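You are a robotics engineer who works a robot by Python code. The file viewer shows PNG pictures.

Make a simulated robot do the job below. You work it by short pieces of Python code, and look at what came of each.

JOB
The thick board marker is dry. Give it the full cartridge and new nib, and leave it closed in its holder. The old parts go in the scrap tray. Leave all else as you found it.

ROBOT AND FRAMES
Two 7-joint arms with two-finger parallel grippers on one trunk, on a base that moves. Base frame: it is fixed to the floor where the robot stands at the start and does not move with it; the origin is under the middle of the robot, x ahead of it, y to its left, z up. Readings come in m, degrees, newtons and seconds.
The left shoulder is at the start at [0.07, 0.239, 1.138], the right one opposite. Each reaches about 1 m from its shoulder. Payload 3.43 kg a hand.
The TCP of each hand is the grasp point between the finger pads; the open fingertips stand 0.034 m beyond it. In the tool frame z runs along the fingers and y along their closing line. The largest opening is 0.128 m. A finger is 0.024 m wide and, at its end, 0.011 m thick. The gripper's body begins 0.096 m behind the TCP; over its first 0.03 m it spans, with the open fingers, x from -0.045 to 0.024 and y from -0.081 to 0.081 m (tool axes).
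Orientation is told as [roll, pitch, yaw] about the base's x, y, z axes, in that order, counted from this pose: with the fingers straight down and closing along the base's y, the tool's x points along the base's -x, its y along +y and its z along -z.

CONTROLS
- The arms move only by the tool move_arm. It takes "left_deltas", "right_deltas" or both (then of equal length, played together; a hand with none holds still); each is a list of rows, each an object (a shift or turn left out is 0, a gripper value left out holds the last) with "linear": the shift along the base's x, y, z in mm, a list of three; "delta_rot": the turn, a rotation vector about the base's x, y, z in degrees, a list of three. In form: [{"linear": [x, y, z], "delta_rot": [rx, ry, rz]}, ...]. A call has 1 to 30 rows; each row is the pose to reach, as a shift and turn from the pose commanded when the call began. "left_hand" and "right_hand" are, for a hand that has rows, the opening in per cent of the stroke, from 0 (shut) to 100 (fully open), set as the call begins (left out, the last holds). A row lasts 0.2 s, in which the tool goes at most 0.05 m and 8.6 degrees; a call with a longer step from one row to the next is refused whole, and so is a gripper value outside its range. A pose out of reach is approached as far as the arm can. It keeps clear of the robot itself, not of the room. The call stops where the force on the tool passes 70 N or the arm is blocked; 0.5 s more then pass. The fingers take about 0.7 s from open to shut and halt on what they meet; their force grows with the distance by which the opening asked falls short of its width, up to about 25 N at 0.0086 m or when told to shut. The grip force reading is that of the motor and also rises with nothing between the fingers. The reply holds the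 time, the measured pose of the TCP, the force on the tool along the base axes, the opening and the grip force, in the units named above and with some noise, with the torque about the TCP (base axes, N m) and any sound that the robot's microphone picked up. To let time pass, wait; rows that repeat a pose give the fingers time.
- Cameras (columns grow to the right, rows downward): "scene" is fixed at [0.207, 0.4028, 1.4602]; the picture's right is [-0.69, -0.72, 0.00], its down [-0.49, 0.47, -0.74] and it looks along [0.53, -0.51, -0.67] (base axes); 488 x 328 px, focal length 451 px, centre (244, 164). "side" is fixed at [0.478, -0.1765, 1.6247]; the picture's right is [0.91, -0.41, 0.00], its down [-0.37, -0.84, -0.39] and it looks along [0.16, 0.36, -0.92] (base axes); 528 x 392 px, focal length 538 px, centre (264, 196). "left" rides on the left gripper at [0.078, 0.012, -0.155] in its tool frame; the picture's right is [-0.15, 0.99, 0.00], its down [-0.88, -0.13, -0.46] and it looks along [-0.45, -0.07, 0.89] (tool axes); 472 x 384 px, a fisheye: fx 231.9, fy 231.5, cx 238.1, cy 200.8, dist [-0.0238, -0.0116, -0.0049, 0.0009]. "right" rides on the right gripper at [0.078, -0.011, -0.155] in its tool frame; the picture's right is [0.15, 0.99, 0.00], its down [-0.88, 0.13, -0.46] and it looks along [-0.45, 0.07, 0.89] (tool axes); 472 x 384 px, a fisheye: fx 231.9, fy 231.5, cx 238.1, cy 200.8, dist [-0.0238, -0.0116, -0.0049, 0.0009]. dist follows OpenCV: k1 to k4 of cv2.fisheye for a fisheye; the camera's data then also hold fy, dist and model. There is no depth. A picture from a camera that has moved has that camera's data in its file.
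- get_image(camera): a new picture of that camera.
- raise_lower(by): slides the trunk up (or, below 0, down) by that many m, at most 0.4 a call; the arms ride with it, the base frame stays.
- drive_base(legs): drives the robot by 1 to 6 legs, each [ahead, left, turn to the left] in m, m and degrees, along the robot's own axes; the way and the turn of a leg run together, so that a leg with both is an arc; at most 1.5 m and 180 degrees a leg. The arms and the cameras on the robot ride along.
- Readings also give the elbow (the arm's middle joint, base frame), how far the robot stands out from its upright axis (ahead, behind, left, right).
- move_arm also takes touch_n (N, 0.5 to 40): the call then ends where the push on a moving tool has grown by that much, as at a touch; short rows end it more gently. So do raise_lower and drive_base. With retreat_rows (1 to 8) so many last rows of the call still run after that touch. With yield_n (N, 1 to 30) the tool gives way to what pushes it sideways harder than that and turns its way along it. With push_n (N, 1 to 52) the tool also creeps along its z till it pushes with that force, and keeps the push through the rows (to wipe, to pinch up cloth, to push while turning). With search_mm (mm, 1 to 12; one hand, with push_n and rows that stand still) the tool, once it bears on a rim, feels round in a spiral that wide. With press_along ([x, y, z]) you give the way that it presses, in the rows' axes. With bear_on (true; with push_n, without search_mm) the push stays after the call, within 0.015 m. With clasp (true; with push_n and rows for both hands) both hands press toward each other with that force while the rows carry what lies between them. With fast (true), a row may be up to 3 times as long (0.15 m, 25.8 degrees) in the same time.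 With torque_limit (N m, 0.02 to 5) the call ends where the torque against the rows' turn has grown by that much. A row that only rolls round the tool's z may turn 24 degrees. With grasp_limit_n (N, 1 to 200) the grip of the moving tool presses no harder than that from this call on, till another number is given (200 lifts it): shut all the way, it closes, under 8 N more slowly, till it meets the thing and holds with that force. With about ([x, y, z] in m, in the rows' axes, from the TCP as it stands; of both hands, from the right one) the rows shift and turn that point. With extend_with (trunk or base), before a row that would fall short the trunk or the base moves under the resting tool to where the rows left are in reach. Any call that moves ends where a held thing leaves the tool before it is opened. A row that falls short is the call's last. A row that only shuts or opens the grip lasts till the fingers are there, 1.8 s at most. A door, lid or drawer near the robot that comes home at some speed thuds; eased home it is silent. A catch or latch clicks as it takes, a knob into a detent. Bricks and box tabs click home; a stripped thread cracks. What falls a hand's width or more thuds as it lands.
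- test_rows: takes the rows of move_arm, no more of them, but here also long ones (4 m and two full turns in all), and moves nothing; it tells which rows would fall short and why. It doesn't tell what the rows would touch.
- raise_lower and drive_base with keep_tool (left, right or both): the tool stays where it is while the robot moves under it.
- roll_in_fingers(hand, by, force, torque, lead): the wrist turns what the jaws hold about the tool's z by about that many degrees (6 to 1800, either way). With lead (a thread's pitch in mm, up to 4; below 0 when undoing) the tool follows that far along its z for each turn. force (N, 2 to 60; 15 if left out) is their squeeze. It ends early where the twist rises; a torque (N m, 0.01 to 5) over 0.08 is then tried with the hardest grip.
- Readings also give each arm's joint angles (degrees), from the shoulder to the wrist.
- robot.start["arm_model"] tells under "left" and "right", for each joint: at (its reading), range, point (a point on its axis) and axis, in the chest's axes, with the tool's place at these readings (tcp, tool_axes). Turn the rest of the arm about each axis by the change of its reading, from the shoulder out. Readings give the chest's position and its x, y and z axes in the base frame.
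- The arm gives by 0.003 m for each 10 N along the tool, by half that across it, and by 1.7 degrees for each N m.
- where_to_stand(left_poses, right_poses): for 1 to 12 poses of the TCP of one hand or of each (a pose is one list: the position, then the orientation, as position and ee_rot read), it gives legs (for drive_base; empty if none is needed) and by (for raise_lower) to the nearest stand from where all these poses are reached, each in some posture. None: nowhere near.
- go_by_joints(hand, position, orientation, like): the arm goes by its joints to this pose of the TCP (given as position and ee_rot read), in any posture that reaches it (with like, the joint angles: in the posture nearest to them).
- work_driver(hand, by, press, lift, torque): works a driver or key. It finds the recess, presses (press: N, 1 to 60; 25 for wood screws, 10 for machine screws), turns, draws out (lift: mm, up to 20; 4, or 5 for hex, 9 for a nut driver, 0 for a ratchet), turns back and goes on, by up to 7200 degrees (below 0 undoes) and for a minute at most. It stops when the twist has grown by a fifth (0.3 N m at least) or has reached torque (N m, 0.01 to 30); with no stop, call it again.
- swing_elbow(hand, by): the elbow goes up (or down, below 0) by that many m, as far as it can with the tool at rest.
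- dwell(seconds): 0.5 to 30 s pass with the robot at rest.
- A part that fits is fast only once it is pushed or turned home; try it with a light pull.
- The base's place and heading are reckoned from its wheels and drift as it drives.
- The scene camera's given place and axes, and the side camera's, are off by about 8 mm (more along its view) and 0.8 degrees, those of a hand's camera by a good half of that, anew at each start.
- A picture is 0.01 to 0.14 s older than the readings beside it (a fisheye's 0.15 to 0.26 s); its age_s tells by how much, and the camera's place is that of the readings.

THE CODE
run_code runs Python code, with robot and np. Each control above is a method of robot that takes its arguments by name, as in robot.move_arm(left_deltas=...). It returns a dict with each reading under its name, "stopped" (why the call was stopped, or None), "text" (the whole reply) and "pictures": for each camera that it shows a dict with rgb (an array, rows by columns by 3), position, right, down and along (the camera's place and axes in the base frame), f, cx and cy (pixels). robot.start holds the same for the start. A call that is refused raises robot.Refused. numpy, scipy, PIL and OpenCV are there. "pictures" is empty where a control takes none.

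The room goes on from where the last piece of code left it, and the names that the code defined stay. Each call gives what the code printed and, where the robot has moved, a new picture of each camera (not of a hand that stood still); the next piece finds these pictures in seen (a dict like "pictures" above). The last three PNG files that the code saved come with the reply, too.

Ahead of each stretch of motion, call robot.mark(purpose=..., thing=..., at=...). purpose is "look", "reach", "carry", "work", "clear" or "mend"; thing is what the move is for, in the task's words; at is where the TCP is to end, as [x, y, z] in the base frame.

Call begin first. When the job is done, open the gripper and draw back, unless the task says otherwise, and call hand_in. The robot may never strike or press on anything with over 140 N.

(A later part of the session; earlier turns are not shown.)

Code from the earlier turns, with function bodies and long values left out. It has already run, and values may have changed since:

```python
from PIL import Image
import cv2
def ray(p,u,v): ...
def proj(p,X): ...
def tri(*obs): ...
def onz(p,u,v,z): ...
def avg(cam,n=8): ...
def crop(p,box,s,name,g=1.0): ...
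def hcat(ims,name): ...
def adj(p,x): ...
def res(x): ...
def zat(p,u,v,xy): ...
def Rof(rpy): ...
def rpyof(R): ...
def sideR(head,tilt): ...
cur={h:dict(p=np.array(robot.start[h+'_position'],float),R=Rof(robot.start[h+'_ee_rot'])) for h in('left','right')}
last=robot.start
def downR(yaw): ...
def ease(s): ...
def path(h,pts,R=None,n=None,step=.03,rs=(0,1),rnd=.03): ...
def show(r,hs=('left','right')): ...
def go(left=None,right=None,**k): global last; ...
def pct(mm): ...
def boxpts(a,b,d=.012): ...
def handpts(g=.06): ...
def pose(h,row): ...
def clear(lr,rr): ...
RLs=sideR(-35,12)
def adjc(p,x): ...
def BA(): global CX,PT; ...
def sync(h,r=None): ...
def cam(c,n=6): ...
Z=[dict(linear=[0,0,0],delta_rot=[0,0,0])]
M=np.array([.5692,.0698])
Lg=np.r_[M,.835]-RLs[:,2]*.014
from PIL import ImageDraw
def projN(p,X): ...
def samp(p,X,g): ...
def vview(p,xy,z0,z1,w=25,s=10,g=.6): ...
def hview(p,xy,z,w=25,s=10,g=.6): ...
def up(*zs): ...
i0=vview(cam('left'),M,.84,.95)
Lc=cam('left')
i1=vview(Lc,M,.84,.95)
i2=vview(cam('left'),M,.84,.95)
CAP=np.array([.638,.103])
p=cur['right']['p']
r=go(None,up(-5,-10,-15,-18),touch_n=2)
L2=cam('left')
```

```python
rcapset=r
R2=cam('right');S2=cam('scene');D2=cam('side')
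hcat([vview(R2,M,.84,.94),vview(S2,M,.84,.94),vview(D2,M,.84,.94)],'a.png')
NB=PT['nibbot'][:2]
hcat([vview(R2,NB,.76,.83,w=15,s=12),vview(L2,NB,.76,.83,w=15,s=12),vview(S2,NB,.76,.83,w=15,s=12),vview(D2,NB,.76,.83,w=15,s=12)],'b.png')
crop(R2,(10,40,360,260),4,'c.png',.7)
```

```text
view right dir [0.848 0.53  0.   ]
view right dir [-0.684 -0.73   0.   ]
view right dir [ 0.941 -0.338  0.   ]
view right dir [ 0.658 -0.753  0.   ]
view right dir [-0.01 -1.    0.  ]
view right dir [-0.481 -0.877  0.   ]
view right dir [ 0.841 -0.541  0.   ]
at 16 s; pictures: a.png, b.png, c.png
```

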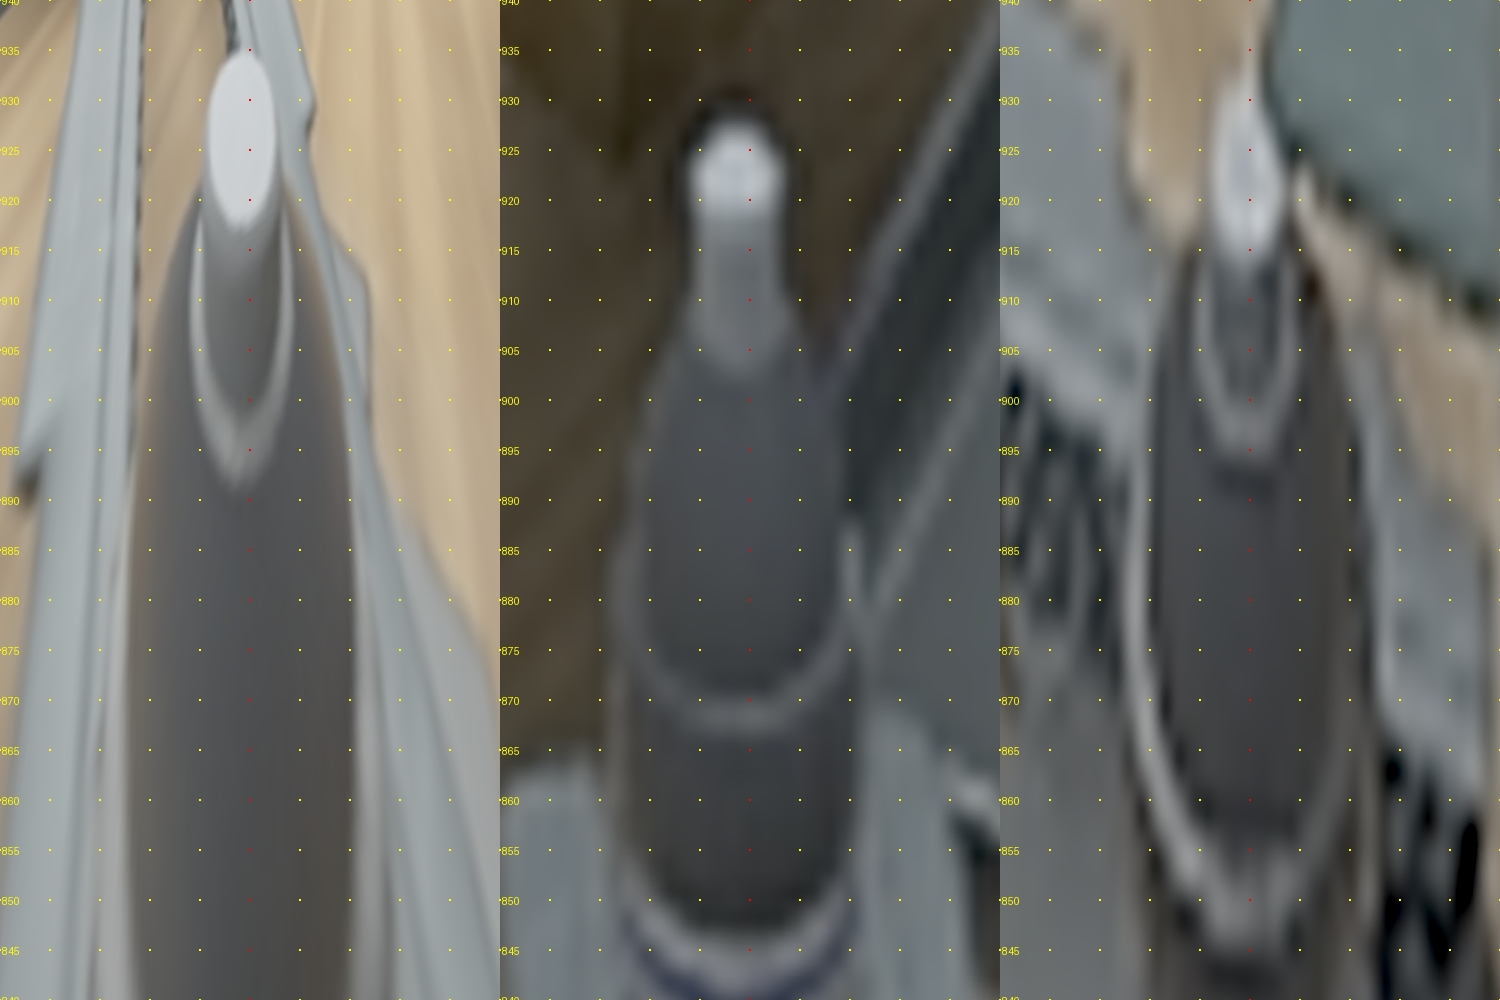

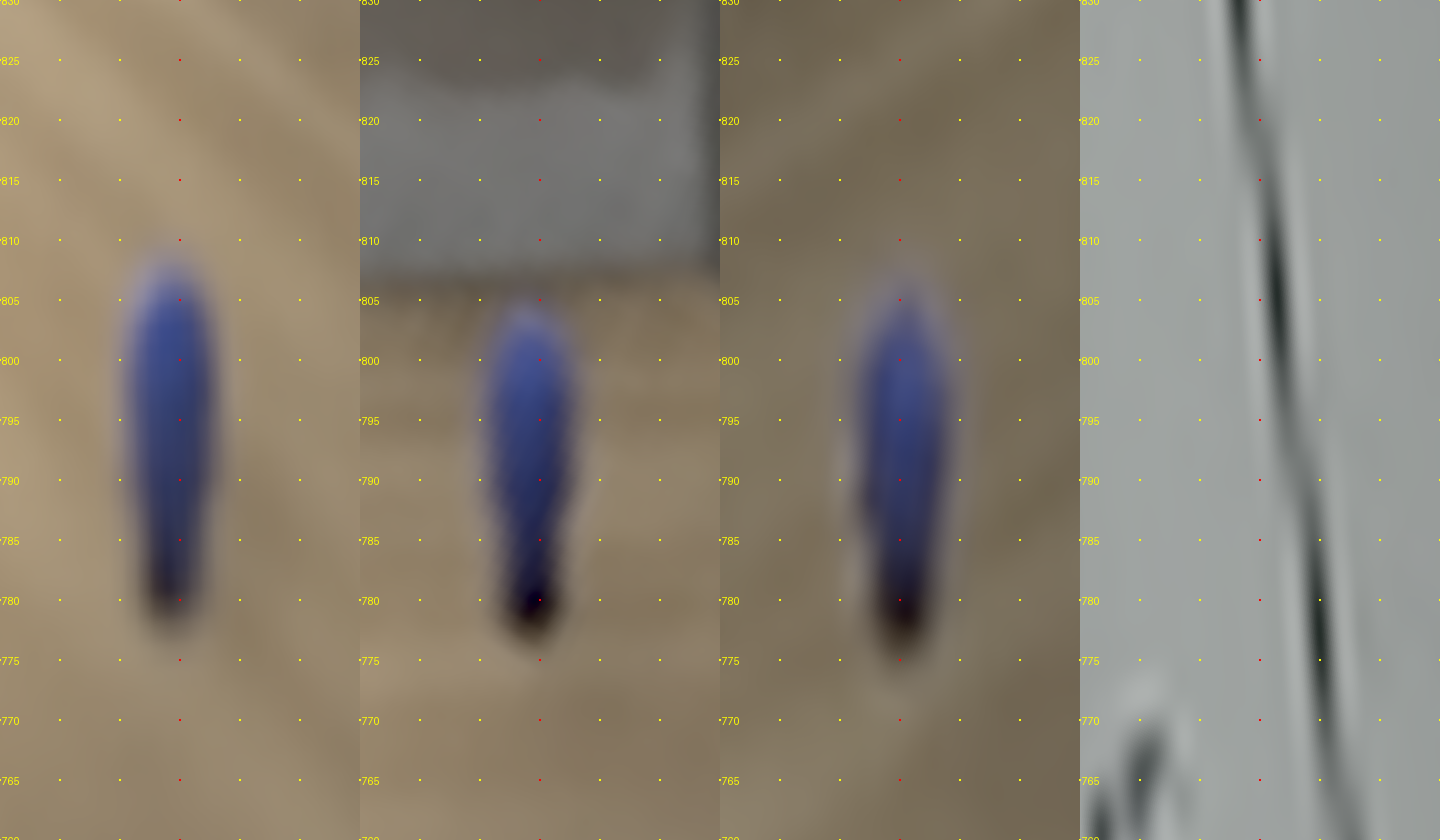

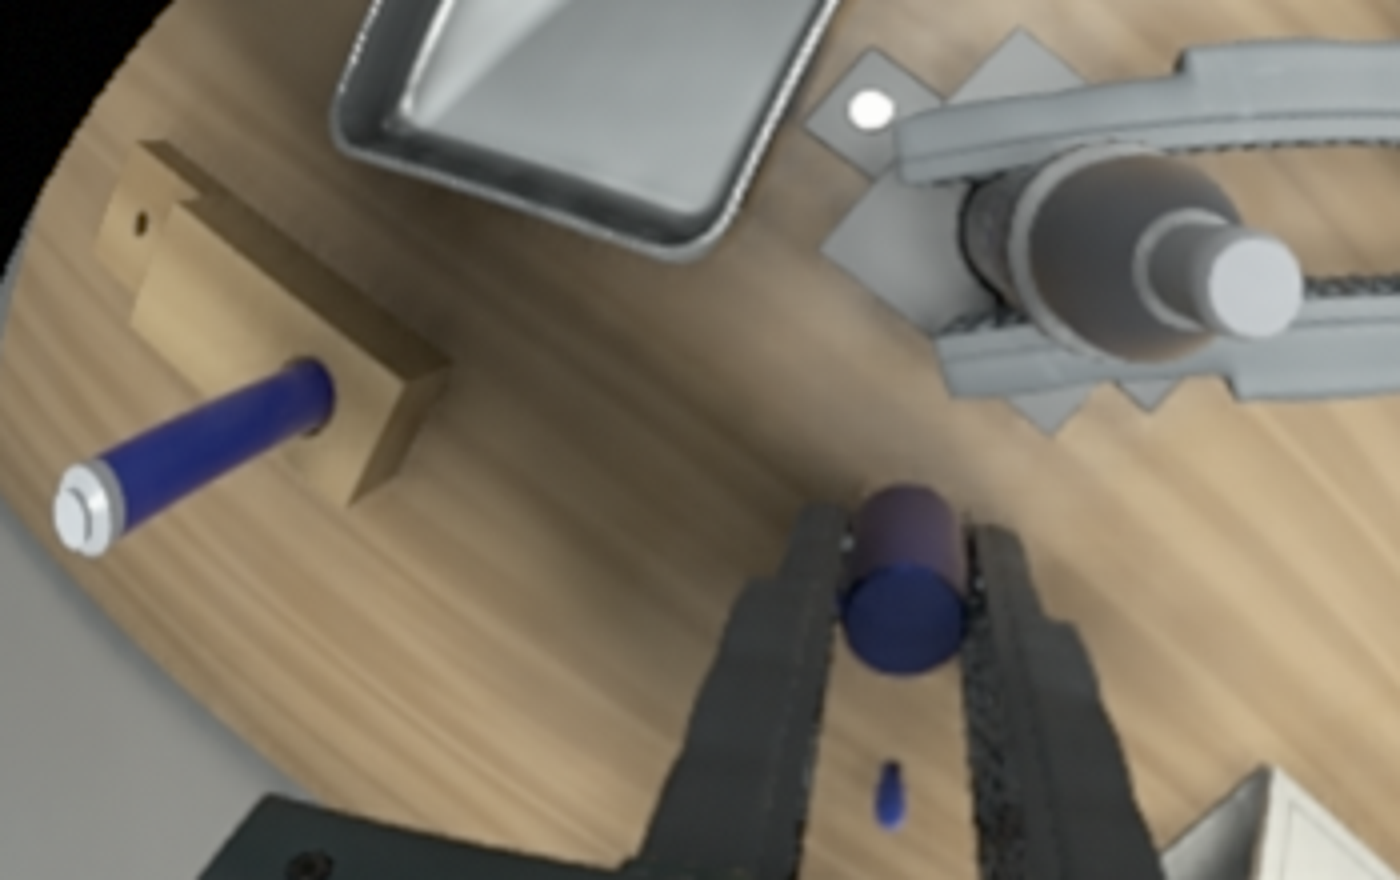

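```python
M=np.array([.5682,.0708])
robot.mark(purpose='clear',thing='marker cap',at=list(cur['right']['p']))
go(None,Z,right_hand=pct(36))
sync('right');p=cur['right']['p']
robot.mark(purpose='reach',thing='old nib',at=[*M,.9445])
r=go(None,path('right',[[p[0],p[1],.91],[.615,.093,.975],[*M,.975],[*M,.9445]],rnd=.025,n=12))
L3=cam('left');R3=cam('right')
hcat([vview(L3,M,.87,.95),hview(R3,M,.922),crop(R3,(190,130,290,230),6,None,.6)],'a.png')
```

```text
t 16.6 stopped: None
left [0.5579, 0.0787, 0.8364] [1.0, 78.2, 145.9] F [0.3, -0.6, -0.4] M [-0.04, 0.01, 0.01] gap 0.0223 gf 24.7
right [0.638, 0.1032, 0.8288] [-0.1, 0.3, 35.1] F [-0.2, -1.6, 0.1] M [0.0, 0.01, -0.01] gap 0.0356 gf 0.1
  > right joints allow a turn about the tool's z of: [320.0, -20.0]
t 19.5 stopped: None
left [0.5579, 0.0785, 0.8364] [1.0, 78.2, 145.8] F [-0.3, -0.5, -0.3] M [-0.05, 0.01, 0.0] gap 0.0223 gf 25.0
right [0.566, 0.0699, 0.9423] [-0.1, 0.3, 35.1] F [0.2, 0.0, 0.1] M [-0.02, -0.02, 0.03] gap 0.0356 gf 0.1
  > right joints allow a turn about the tool's z of: [300.0, -40.0]
view right dir [-0.521 -0.853  0.   ]
at 20 s; pictures: scene, right, side, a.png
```

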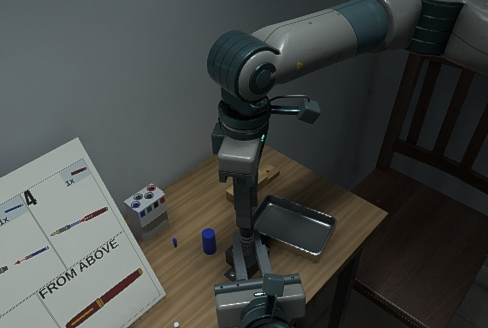

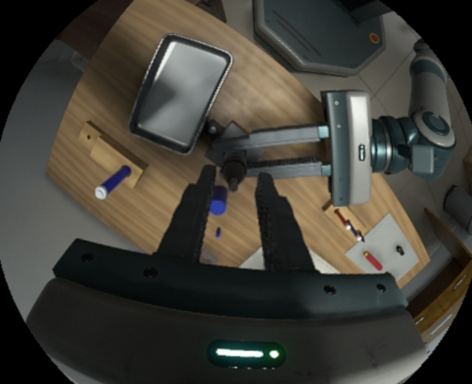

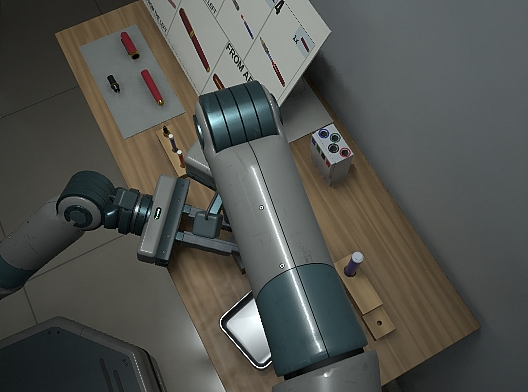

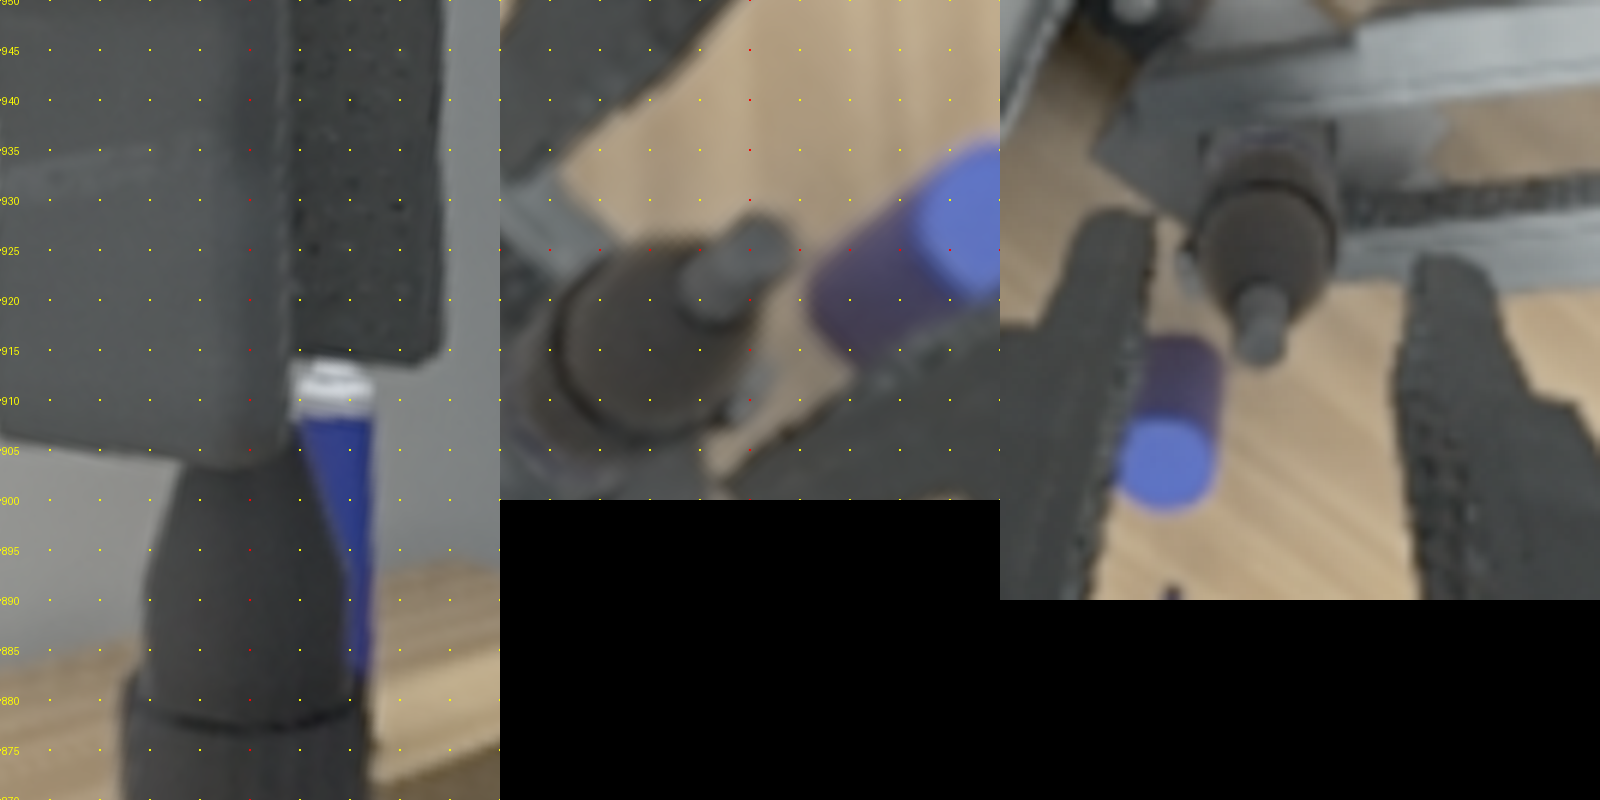

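```python
robot.mark(purpose='work',thing='old nib: pull out',at=[*M,.97])
r=go(None,[dict(linear=[2.5,.5,2.3])],right_hand=0);rnib=r
Ln=cam('left');Rn=cam('right')
r=go(None,up(2,5,10,16,24))
L4=cam('left');R4=cam('right')
hcat([vview(Ln,M,.87,.95),vview(L4,M,.87,.95),crop(R4,(190,130,290,230),6,None,.6)],'a.png')
```

```text
t 20.3 stopped: None
left [0.5582, 0.0787, 0.8369] [1.9, 78.1, 146.8] F [1.4, 0.8, 0.6] M [-0.08, 0.1, 0.02] gap 0.0223 gf 25.0
right [0.5679, 0.0707, 0.944] [-0.1, 0.4, 35.1] F [-0.9, -1.1, 0.3] M [-0.08, 0.05, 0.01] gap 0.0067 gf 25.1
  > right joints allow a turn about the tool's z of: [300.0, -40.0]
t 21.9 stopped: None
left [0.5577, 0.0783, 0.8366] [1.1, 78.2, 145.8] F [-0.2, -0.1, 0.6] M [-0.06, -0.01, 0.0] gap 0.0223 gf 24.8
right [0.5714, 0.0701, 0.9729] [-0.1, 0.3, 35.1] F [-0.2, -0.3, 0.3] M [0.01, -0.04, 0.04] gap 0.0067 gf 25.5
  > right joints allow a turn about the tool's z of: [340.0, -40.0]
  > heard: pop
view right dir [-0.522 -0.853  0.   ]
view right dir [-0.52  -0.854  0.   ]
at 22 s; pictures: scene, right, side, a.png
```

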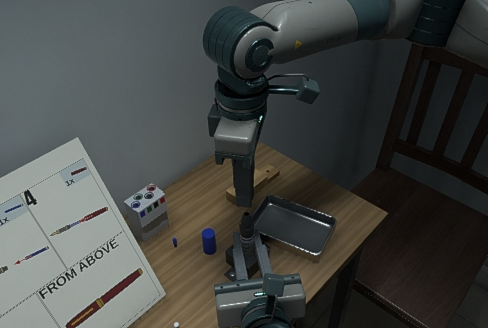

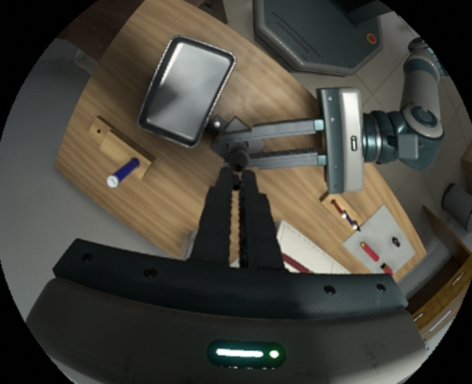

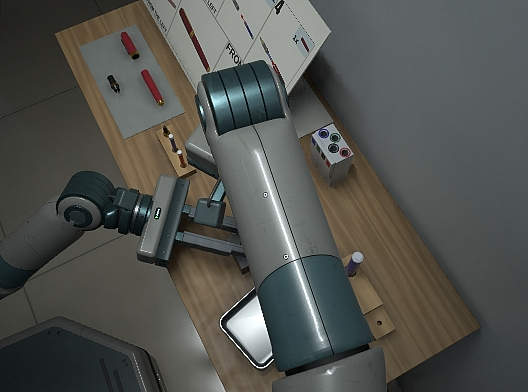

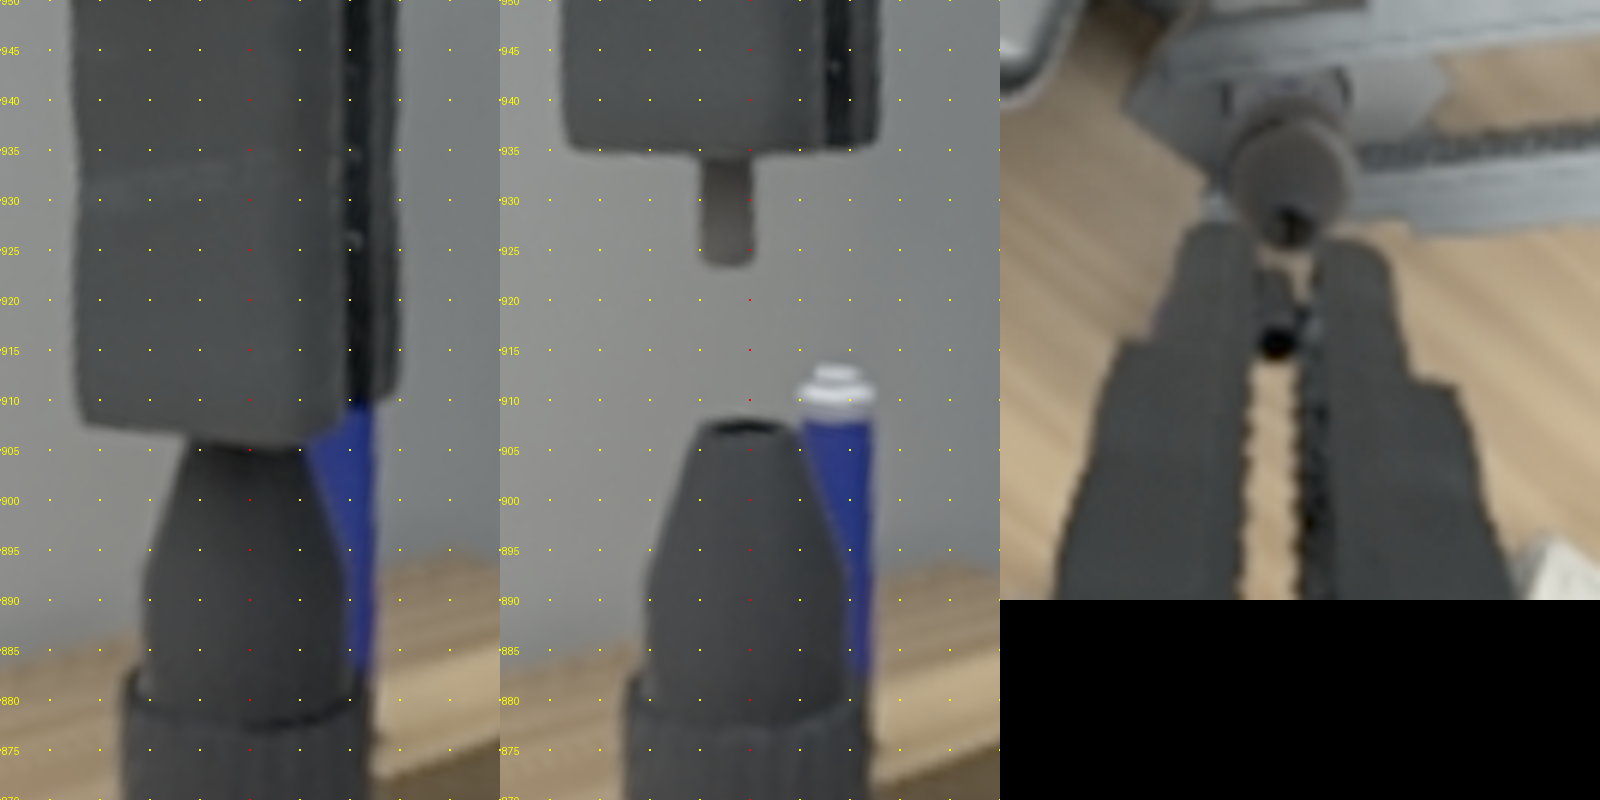

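```python
print(cur['right'])
def blend(h='right',a=.5):
    cur[h]['p']=cur[h]['p']+a*(np.array(last[h+'_position'])-cur[h]['p'])
blend(a=.2);p=cur['right']['p']
T1=[.598,-.047,.834]
robot.mark(purpose='carry',thing='old nib to the scrap tray',at=T1)
r=go(None,path('right',[[.595,-.04,.972],T1],rnd=.06))
R5=cam('right');L5=cam('left');S5=cam('scene')
hcat([vview(L5,T1,.76,.84),vview(L5,M,.85,.93),vview(R5,M,.85,.93)],'a.png')
```

```text
{'p': array([0.5707, 0.0713, 0.9708]), 'R': array([[-0.8181385 , -0.57501185, -0.00328022],
       [-0.57499737,  0.81814322, -0.00443864],
       [ 0.00523596, -0.0017453 , -0.99998477]])}
t 25.2 stopped: None
left [0.5596, 0.0774, 0.8375] [0.8, 78.2, 145.7] F [-0.1, 0.0, 0.4] M [0.03, -0.02, 0.01] gap 0.0223 gf 24.9
right [0.5991, -0.0472, 0.8334] [-0.1, 0.3, 35.1] F [-0.4, -0.2, 0.5] M [0.02, 0.02, -0.02] gap 0.0067 gf 25.1
  > right joints allow a turn about the tool's z of: [320.0, -30.0]
view right dir [-0.784 -0.621  0.   ]
view right dir [-0.518 -0.855  0.   ]
view right dir [ 0.99  -0.144  0.   ]
at 25 s; pictures: scene, right, side, a.png
```

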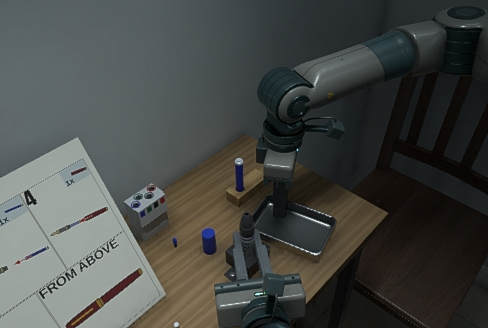

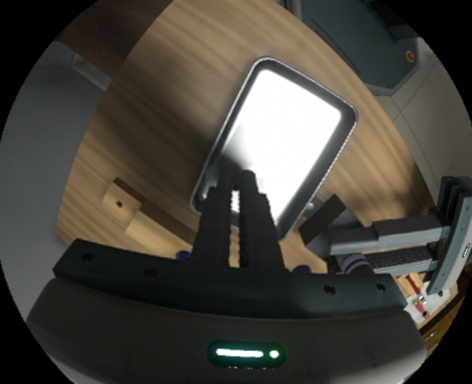

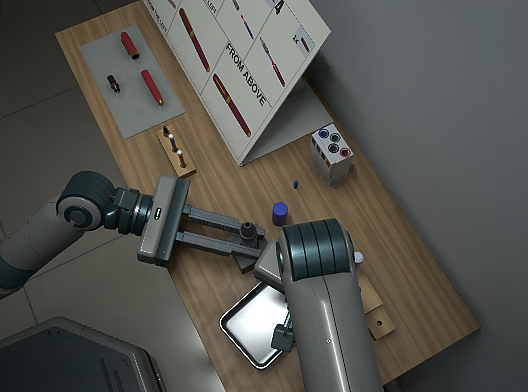

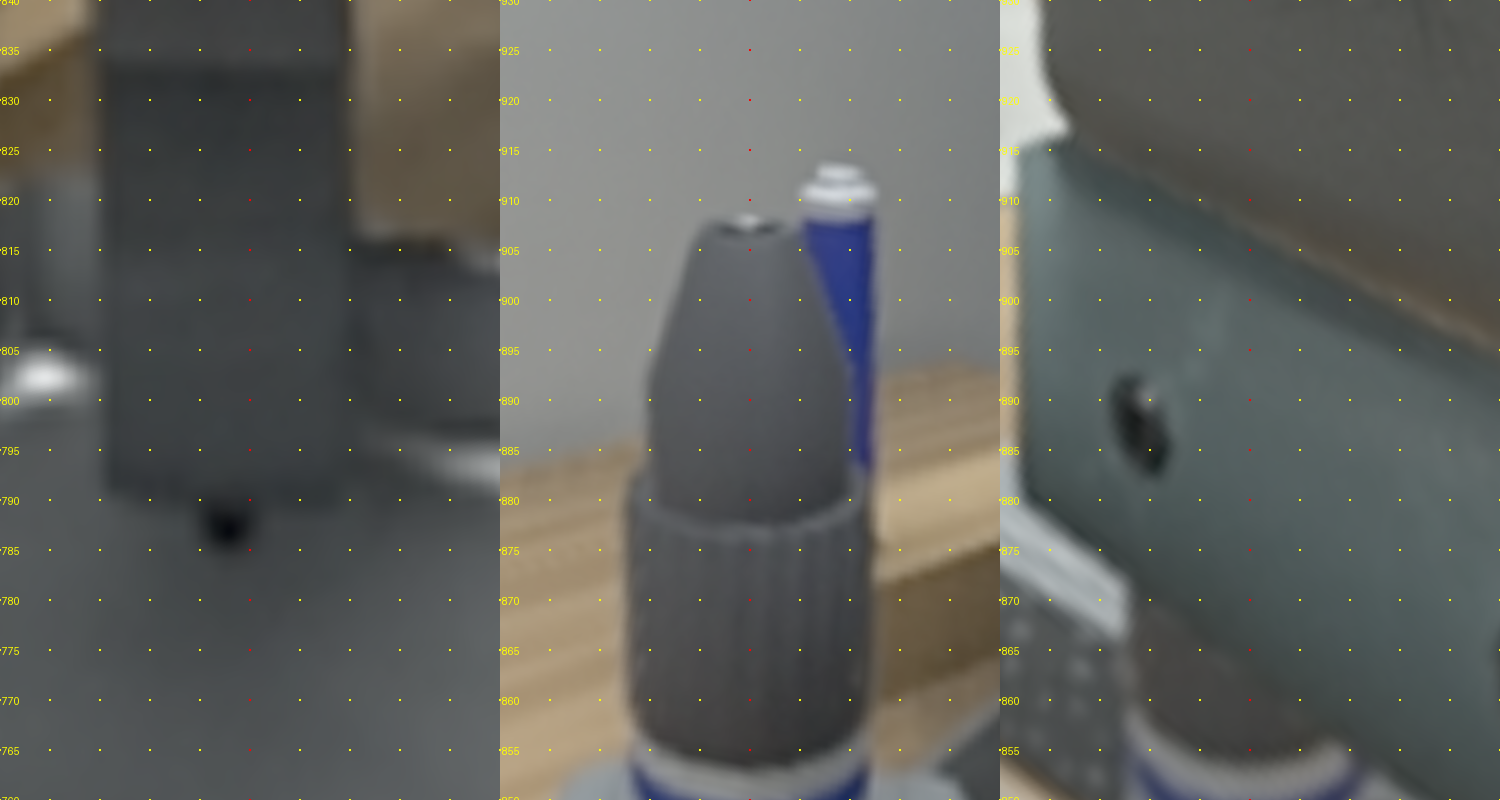

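```python
def Lpose(r=None):
    r=r or last;return np.array(r['left_position']),Rof(r['left_ee_rot'])
pl,Rl=Lpose(rcapset)
Mt=Rl.T@(np.array([.5688,.0706,.90])-pl)
def Mnow(): pl,Rl=Lpose();return (pl+Rl@Mt)
print(Mnow())
robot.mark(purpose='clear',thing='old nib',at=T1)
go(None,Z,right_hand=pct(40))
p=cur['right']['p'];M=Mnow()[:2]*.5+.5*np.array([.5688,.0706])
rows=path('right',[[p[0],p[1],.975],[*M,.975],[*M,.899]],downR(-144.5),n=30,rnd=.04)
print(rows[-1],robot.test_rows(right_deltas=rows)['text'])
```

```text
[0.57044791 0.06932321 0.9010992 ]
t 26.0 stopped: None
left [0.5597, 0.0774, 0.8375] [0.8, 78.2, 145.7] F [0.2, -0.7, -0.3] M [-0.01, -0.02, -0.02] gap 0.0223 gf 24.7
right [0.5995, -0.0468, 0.8333] [0.0, 0.3, 35.1] F [0.2, -0.4, -0.4] M [0.0, -0.01, 0.0] gap 0.0396 gf 0.1
  > right joints allow a turn about the tool's z of: [320.0, -30.0]
{'linear': [-28.326045388921916, 116.96160479197677, 65.00000000000006], 'delta_rot': [-0.29317511930129575, -0.3996197150526946, -179.59957944777346]} every row is in reach
at 26 s; pictures: scene, right, side
```

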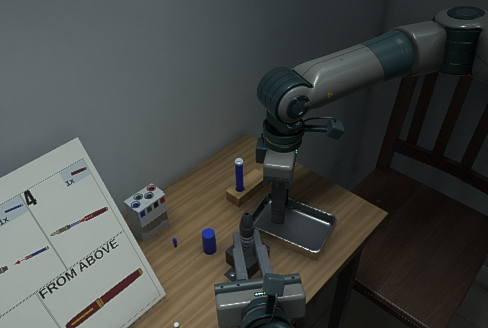

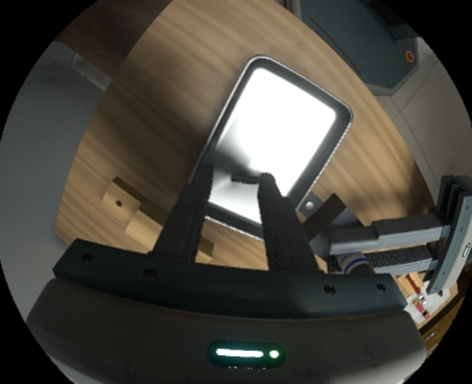

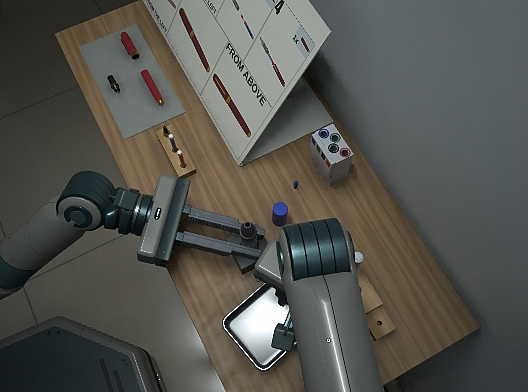

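```python
rows=path('right',[[p[0]-.002,p[1]+.006,.975],[*M,.975],[*M,.899]],downR(-144.5),n=30,rnd=.04,rs=(.04,1))
robot.mark(purpose='reach',thing='marker front piece',at=[*M,.899])
r=go(None,rows)
print(Mnow())
R6=cam('right');L6=cam('left')
hcat([vview(L6,M,.84,.92,w=35),hview(R6,M,.908),crop(R6,(190,130,290,230),5,None,.6)],'a.png')
```

```text
t 32.5 stopped: None
left [0.5597, 0.0778, 0.8375] [0.9, 78.2, 145.9] F [1.1, -0.2, 0.3] M [0.03, 0.01, 0.02] gap 0.0223 gf 25.4
right [0.5695, 0.0699, 0.8985] [-0.3, -0.2, -144.5] F [-0.3, -0.1, -0.6] M [-0.01, 0.0, 0.01] gap 0.0396 gf 0.1
  > right joints allow a turn about the tool's z of: [120.0, -220.0]
[0.57057503 0.06976134 0.9010994 ]
view right dir [-0.521 -0.854  0.   ]
at 33 s; pictures: scene, right, side, a.png
```

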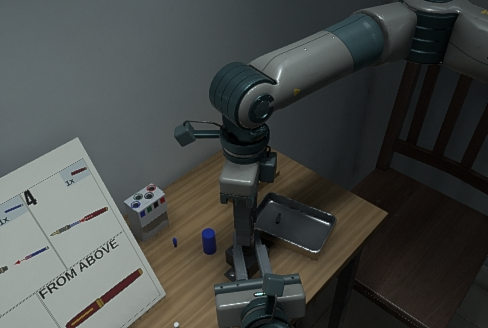

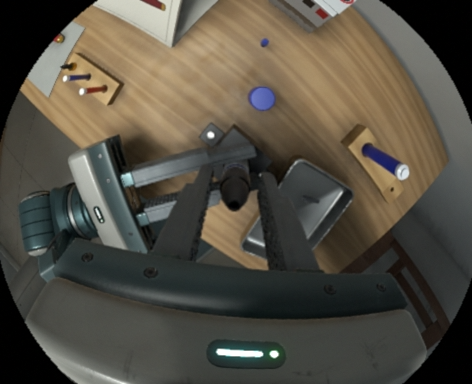

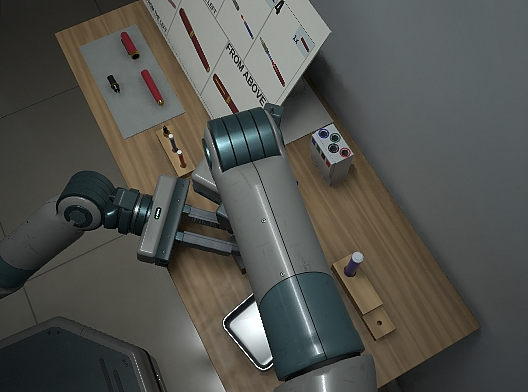

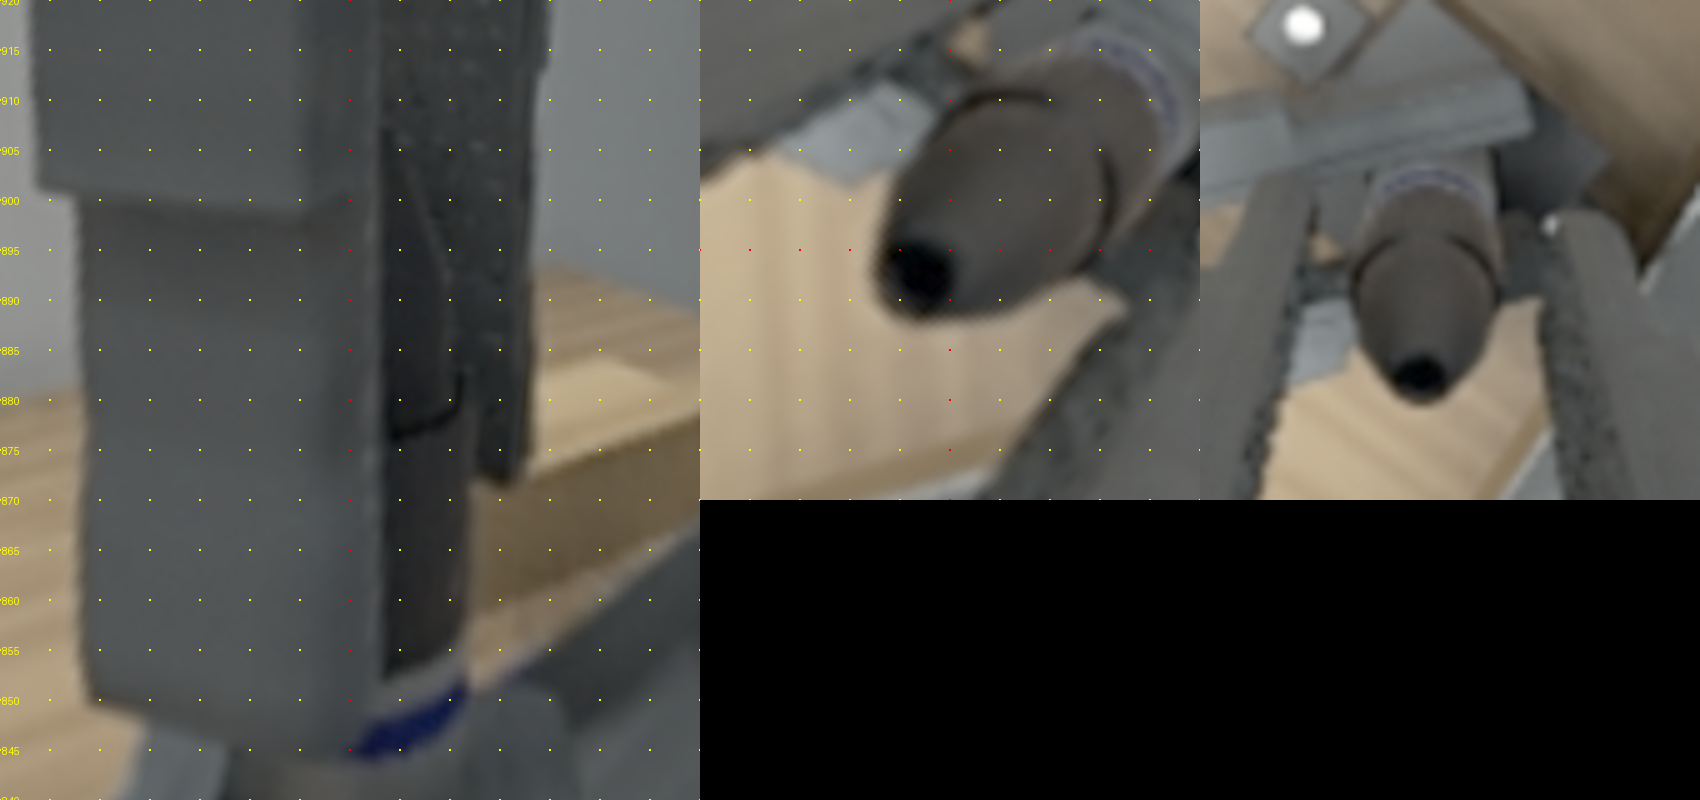

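```python
r6=r
robot.mark(purpose='work',thing='marker front piece: unscrew',at=[*M,.90])
r=go(None,Z,right_hand=0);rn0=r
L7a=cam('left');R7a=cam('right')
rows=[dict(linear=[0,0,0],delta_rot=[0,0,a]) for a in(6,18,36,58,80,102,124,146,166,179)]
r=go(None,rows,torque_limit=.8)
L7=cam('left');R7=cam('right')
hcat([vview(L7a,M,.82,.92,w=25),vview(L7,M,.82,.92,w=25),crop(R7,(190,130,290,230),6,None,.6)],'a.png')
```

```text
t 33.5 stopped: None
left [0.5598, 0.0775, 0.8375] [0.9, 78.1, 145.6] F [0.5, -0.2, 0.4] M [0.06, 0.01, -0.01] gap 0.0223 gf 25.1
right [0.5696, 0.0697, 0.8985] [-0.4, -0.2, -144.5] F [-0.9, 0.8, 0.6] M [0.07, 0.01, 0.0] gap 0.025 gf 25.1
  > right joints allow a turn about the tool's z of: [120.0, -220.0]
t 36.1 stopped: None
left [0.5587, 0.0777, 0.8362] [0.9, 78.1, 145.8] F [2.1, 1.3, 0.5] M [0.05, 0.06, 0.03] gap 0.0223 gf 25.4
right [0.5685, 0.071, 0.899] [-0.1, 0.1, 34.9] F [-3.6, -1.4, -0.1] M [-0.17, 0.1, -0.03] gap 0.025 gf 24.8
  > right joints allow a turn about the tool's z of: [300.0, -40.0]
view right dir [-0.52  -0.854  0.   ]
view right dir [-0.519 -0.855  0.   ]
at 36 s; pictures: scene, right, side, a.png
```

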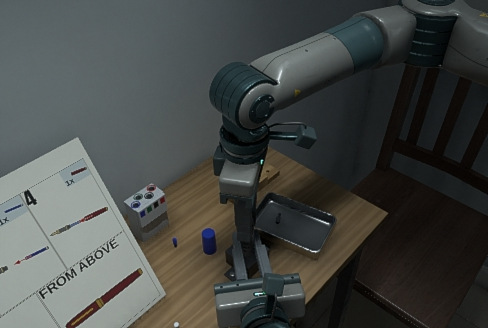

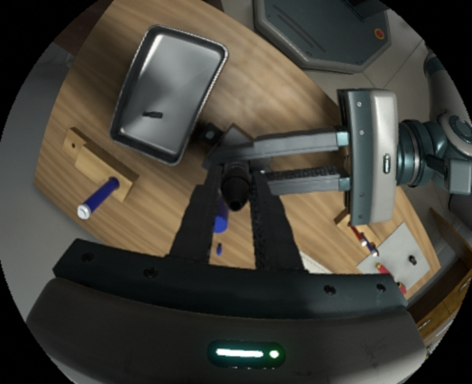

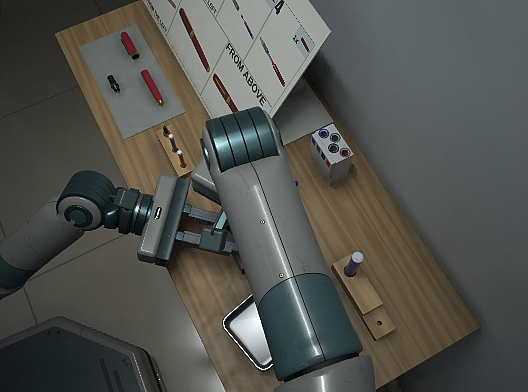

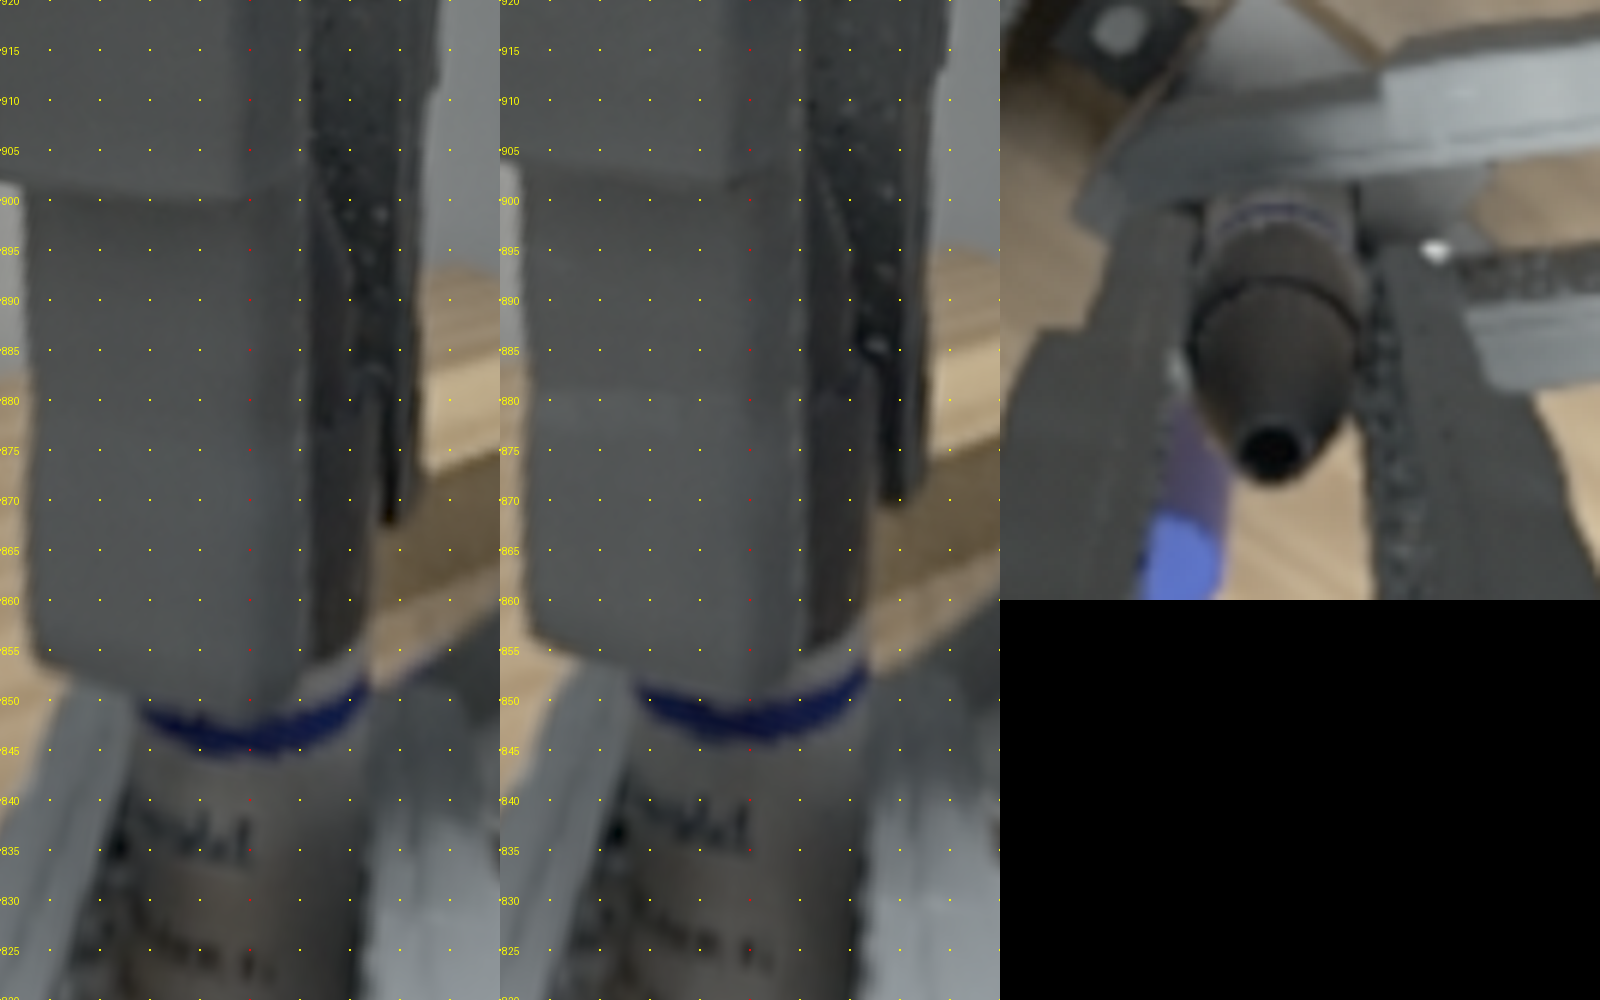

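```python
hcat([crop(L7a,(205,100,275,200),10,None,.45),crop(L7,(205,100,275,200),10,None,.45)],'a.png')
hcat([crop(R7a,(210,150,265,220),14,None,.5),crop(R7,(210,150,265,220),14,None,.5)],'b.png')
for p_ in(R7a,R7):print(p_['rgb'][156:215,235:238].mean((1,2)).round(0))
for p_ in(L7a,L7):print(p_['position'],p_['along'])
```

```text
[ 55.  54.  56.  56.  53.  53.  59.  65.  47.  50.  55.  37.  30.  30.
  30.  31.  32.  31.  31.  30.  30.  31.  31.  30.  29.  29.  29.  28.
  28.  28.  28.  28.  28.  28.  28.  28.  27.  27.  27.  27.  27.  27.
  28.  27.  19.   6.   1.   0.   0.   0.   0.   1.   4.  10.  29.  71.
 110. 117. 115.]
[ 32.  33.  36.  34.  34.  40.  47.  48.  31.  36.  42.  26.  21.  21.
  22.  23.  23.  22.  22.  20.  12.  15.  20.  21.  21.  21.  21.  20.
  20.  20.  19.  19.  19.  19.  18.  18.  17.  17.  17.  18.  18.  17.
  18.  21.  18.   7.   2.   1.   1.   1.   1.   1.   2.   6.  29.  69.
 104. 112. 112.]
[0.44608126 0.14511769 0.93871963] [ 0.674223   -0.39092743 -0.62660257]
[0.44577722 0.14512724 0.94051457] [ 0.67431011 -0.38932691 -0.62740361]
at 36 s; pictures: a.png, b.png
```

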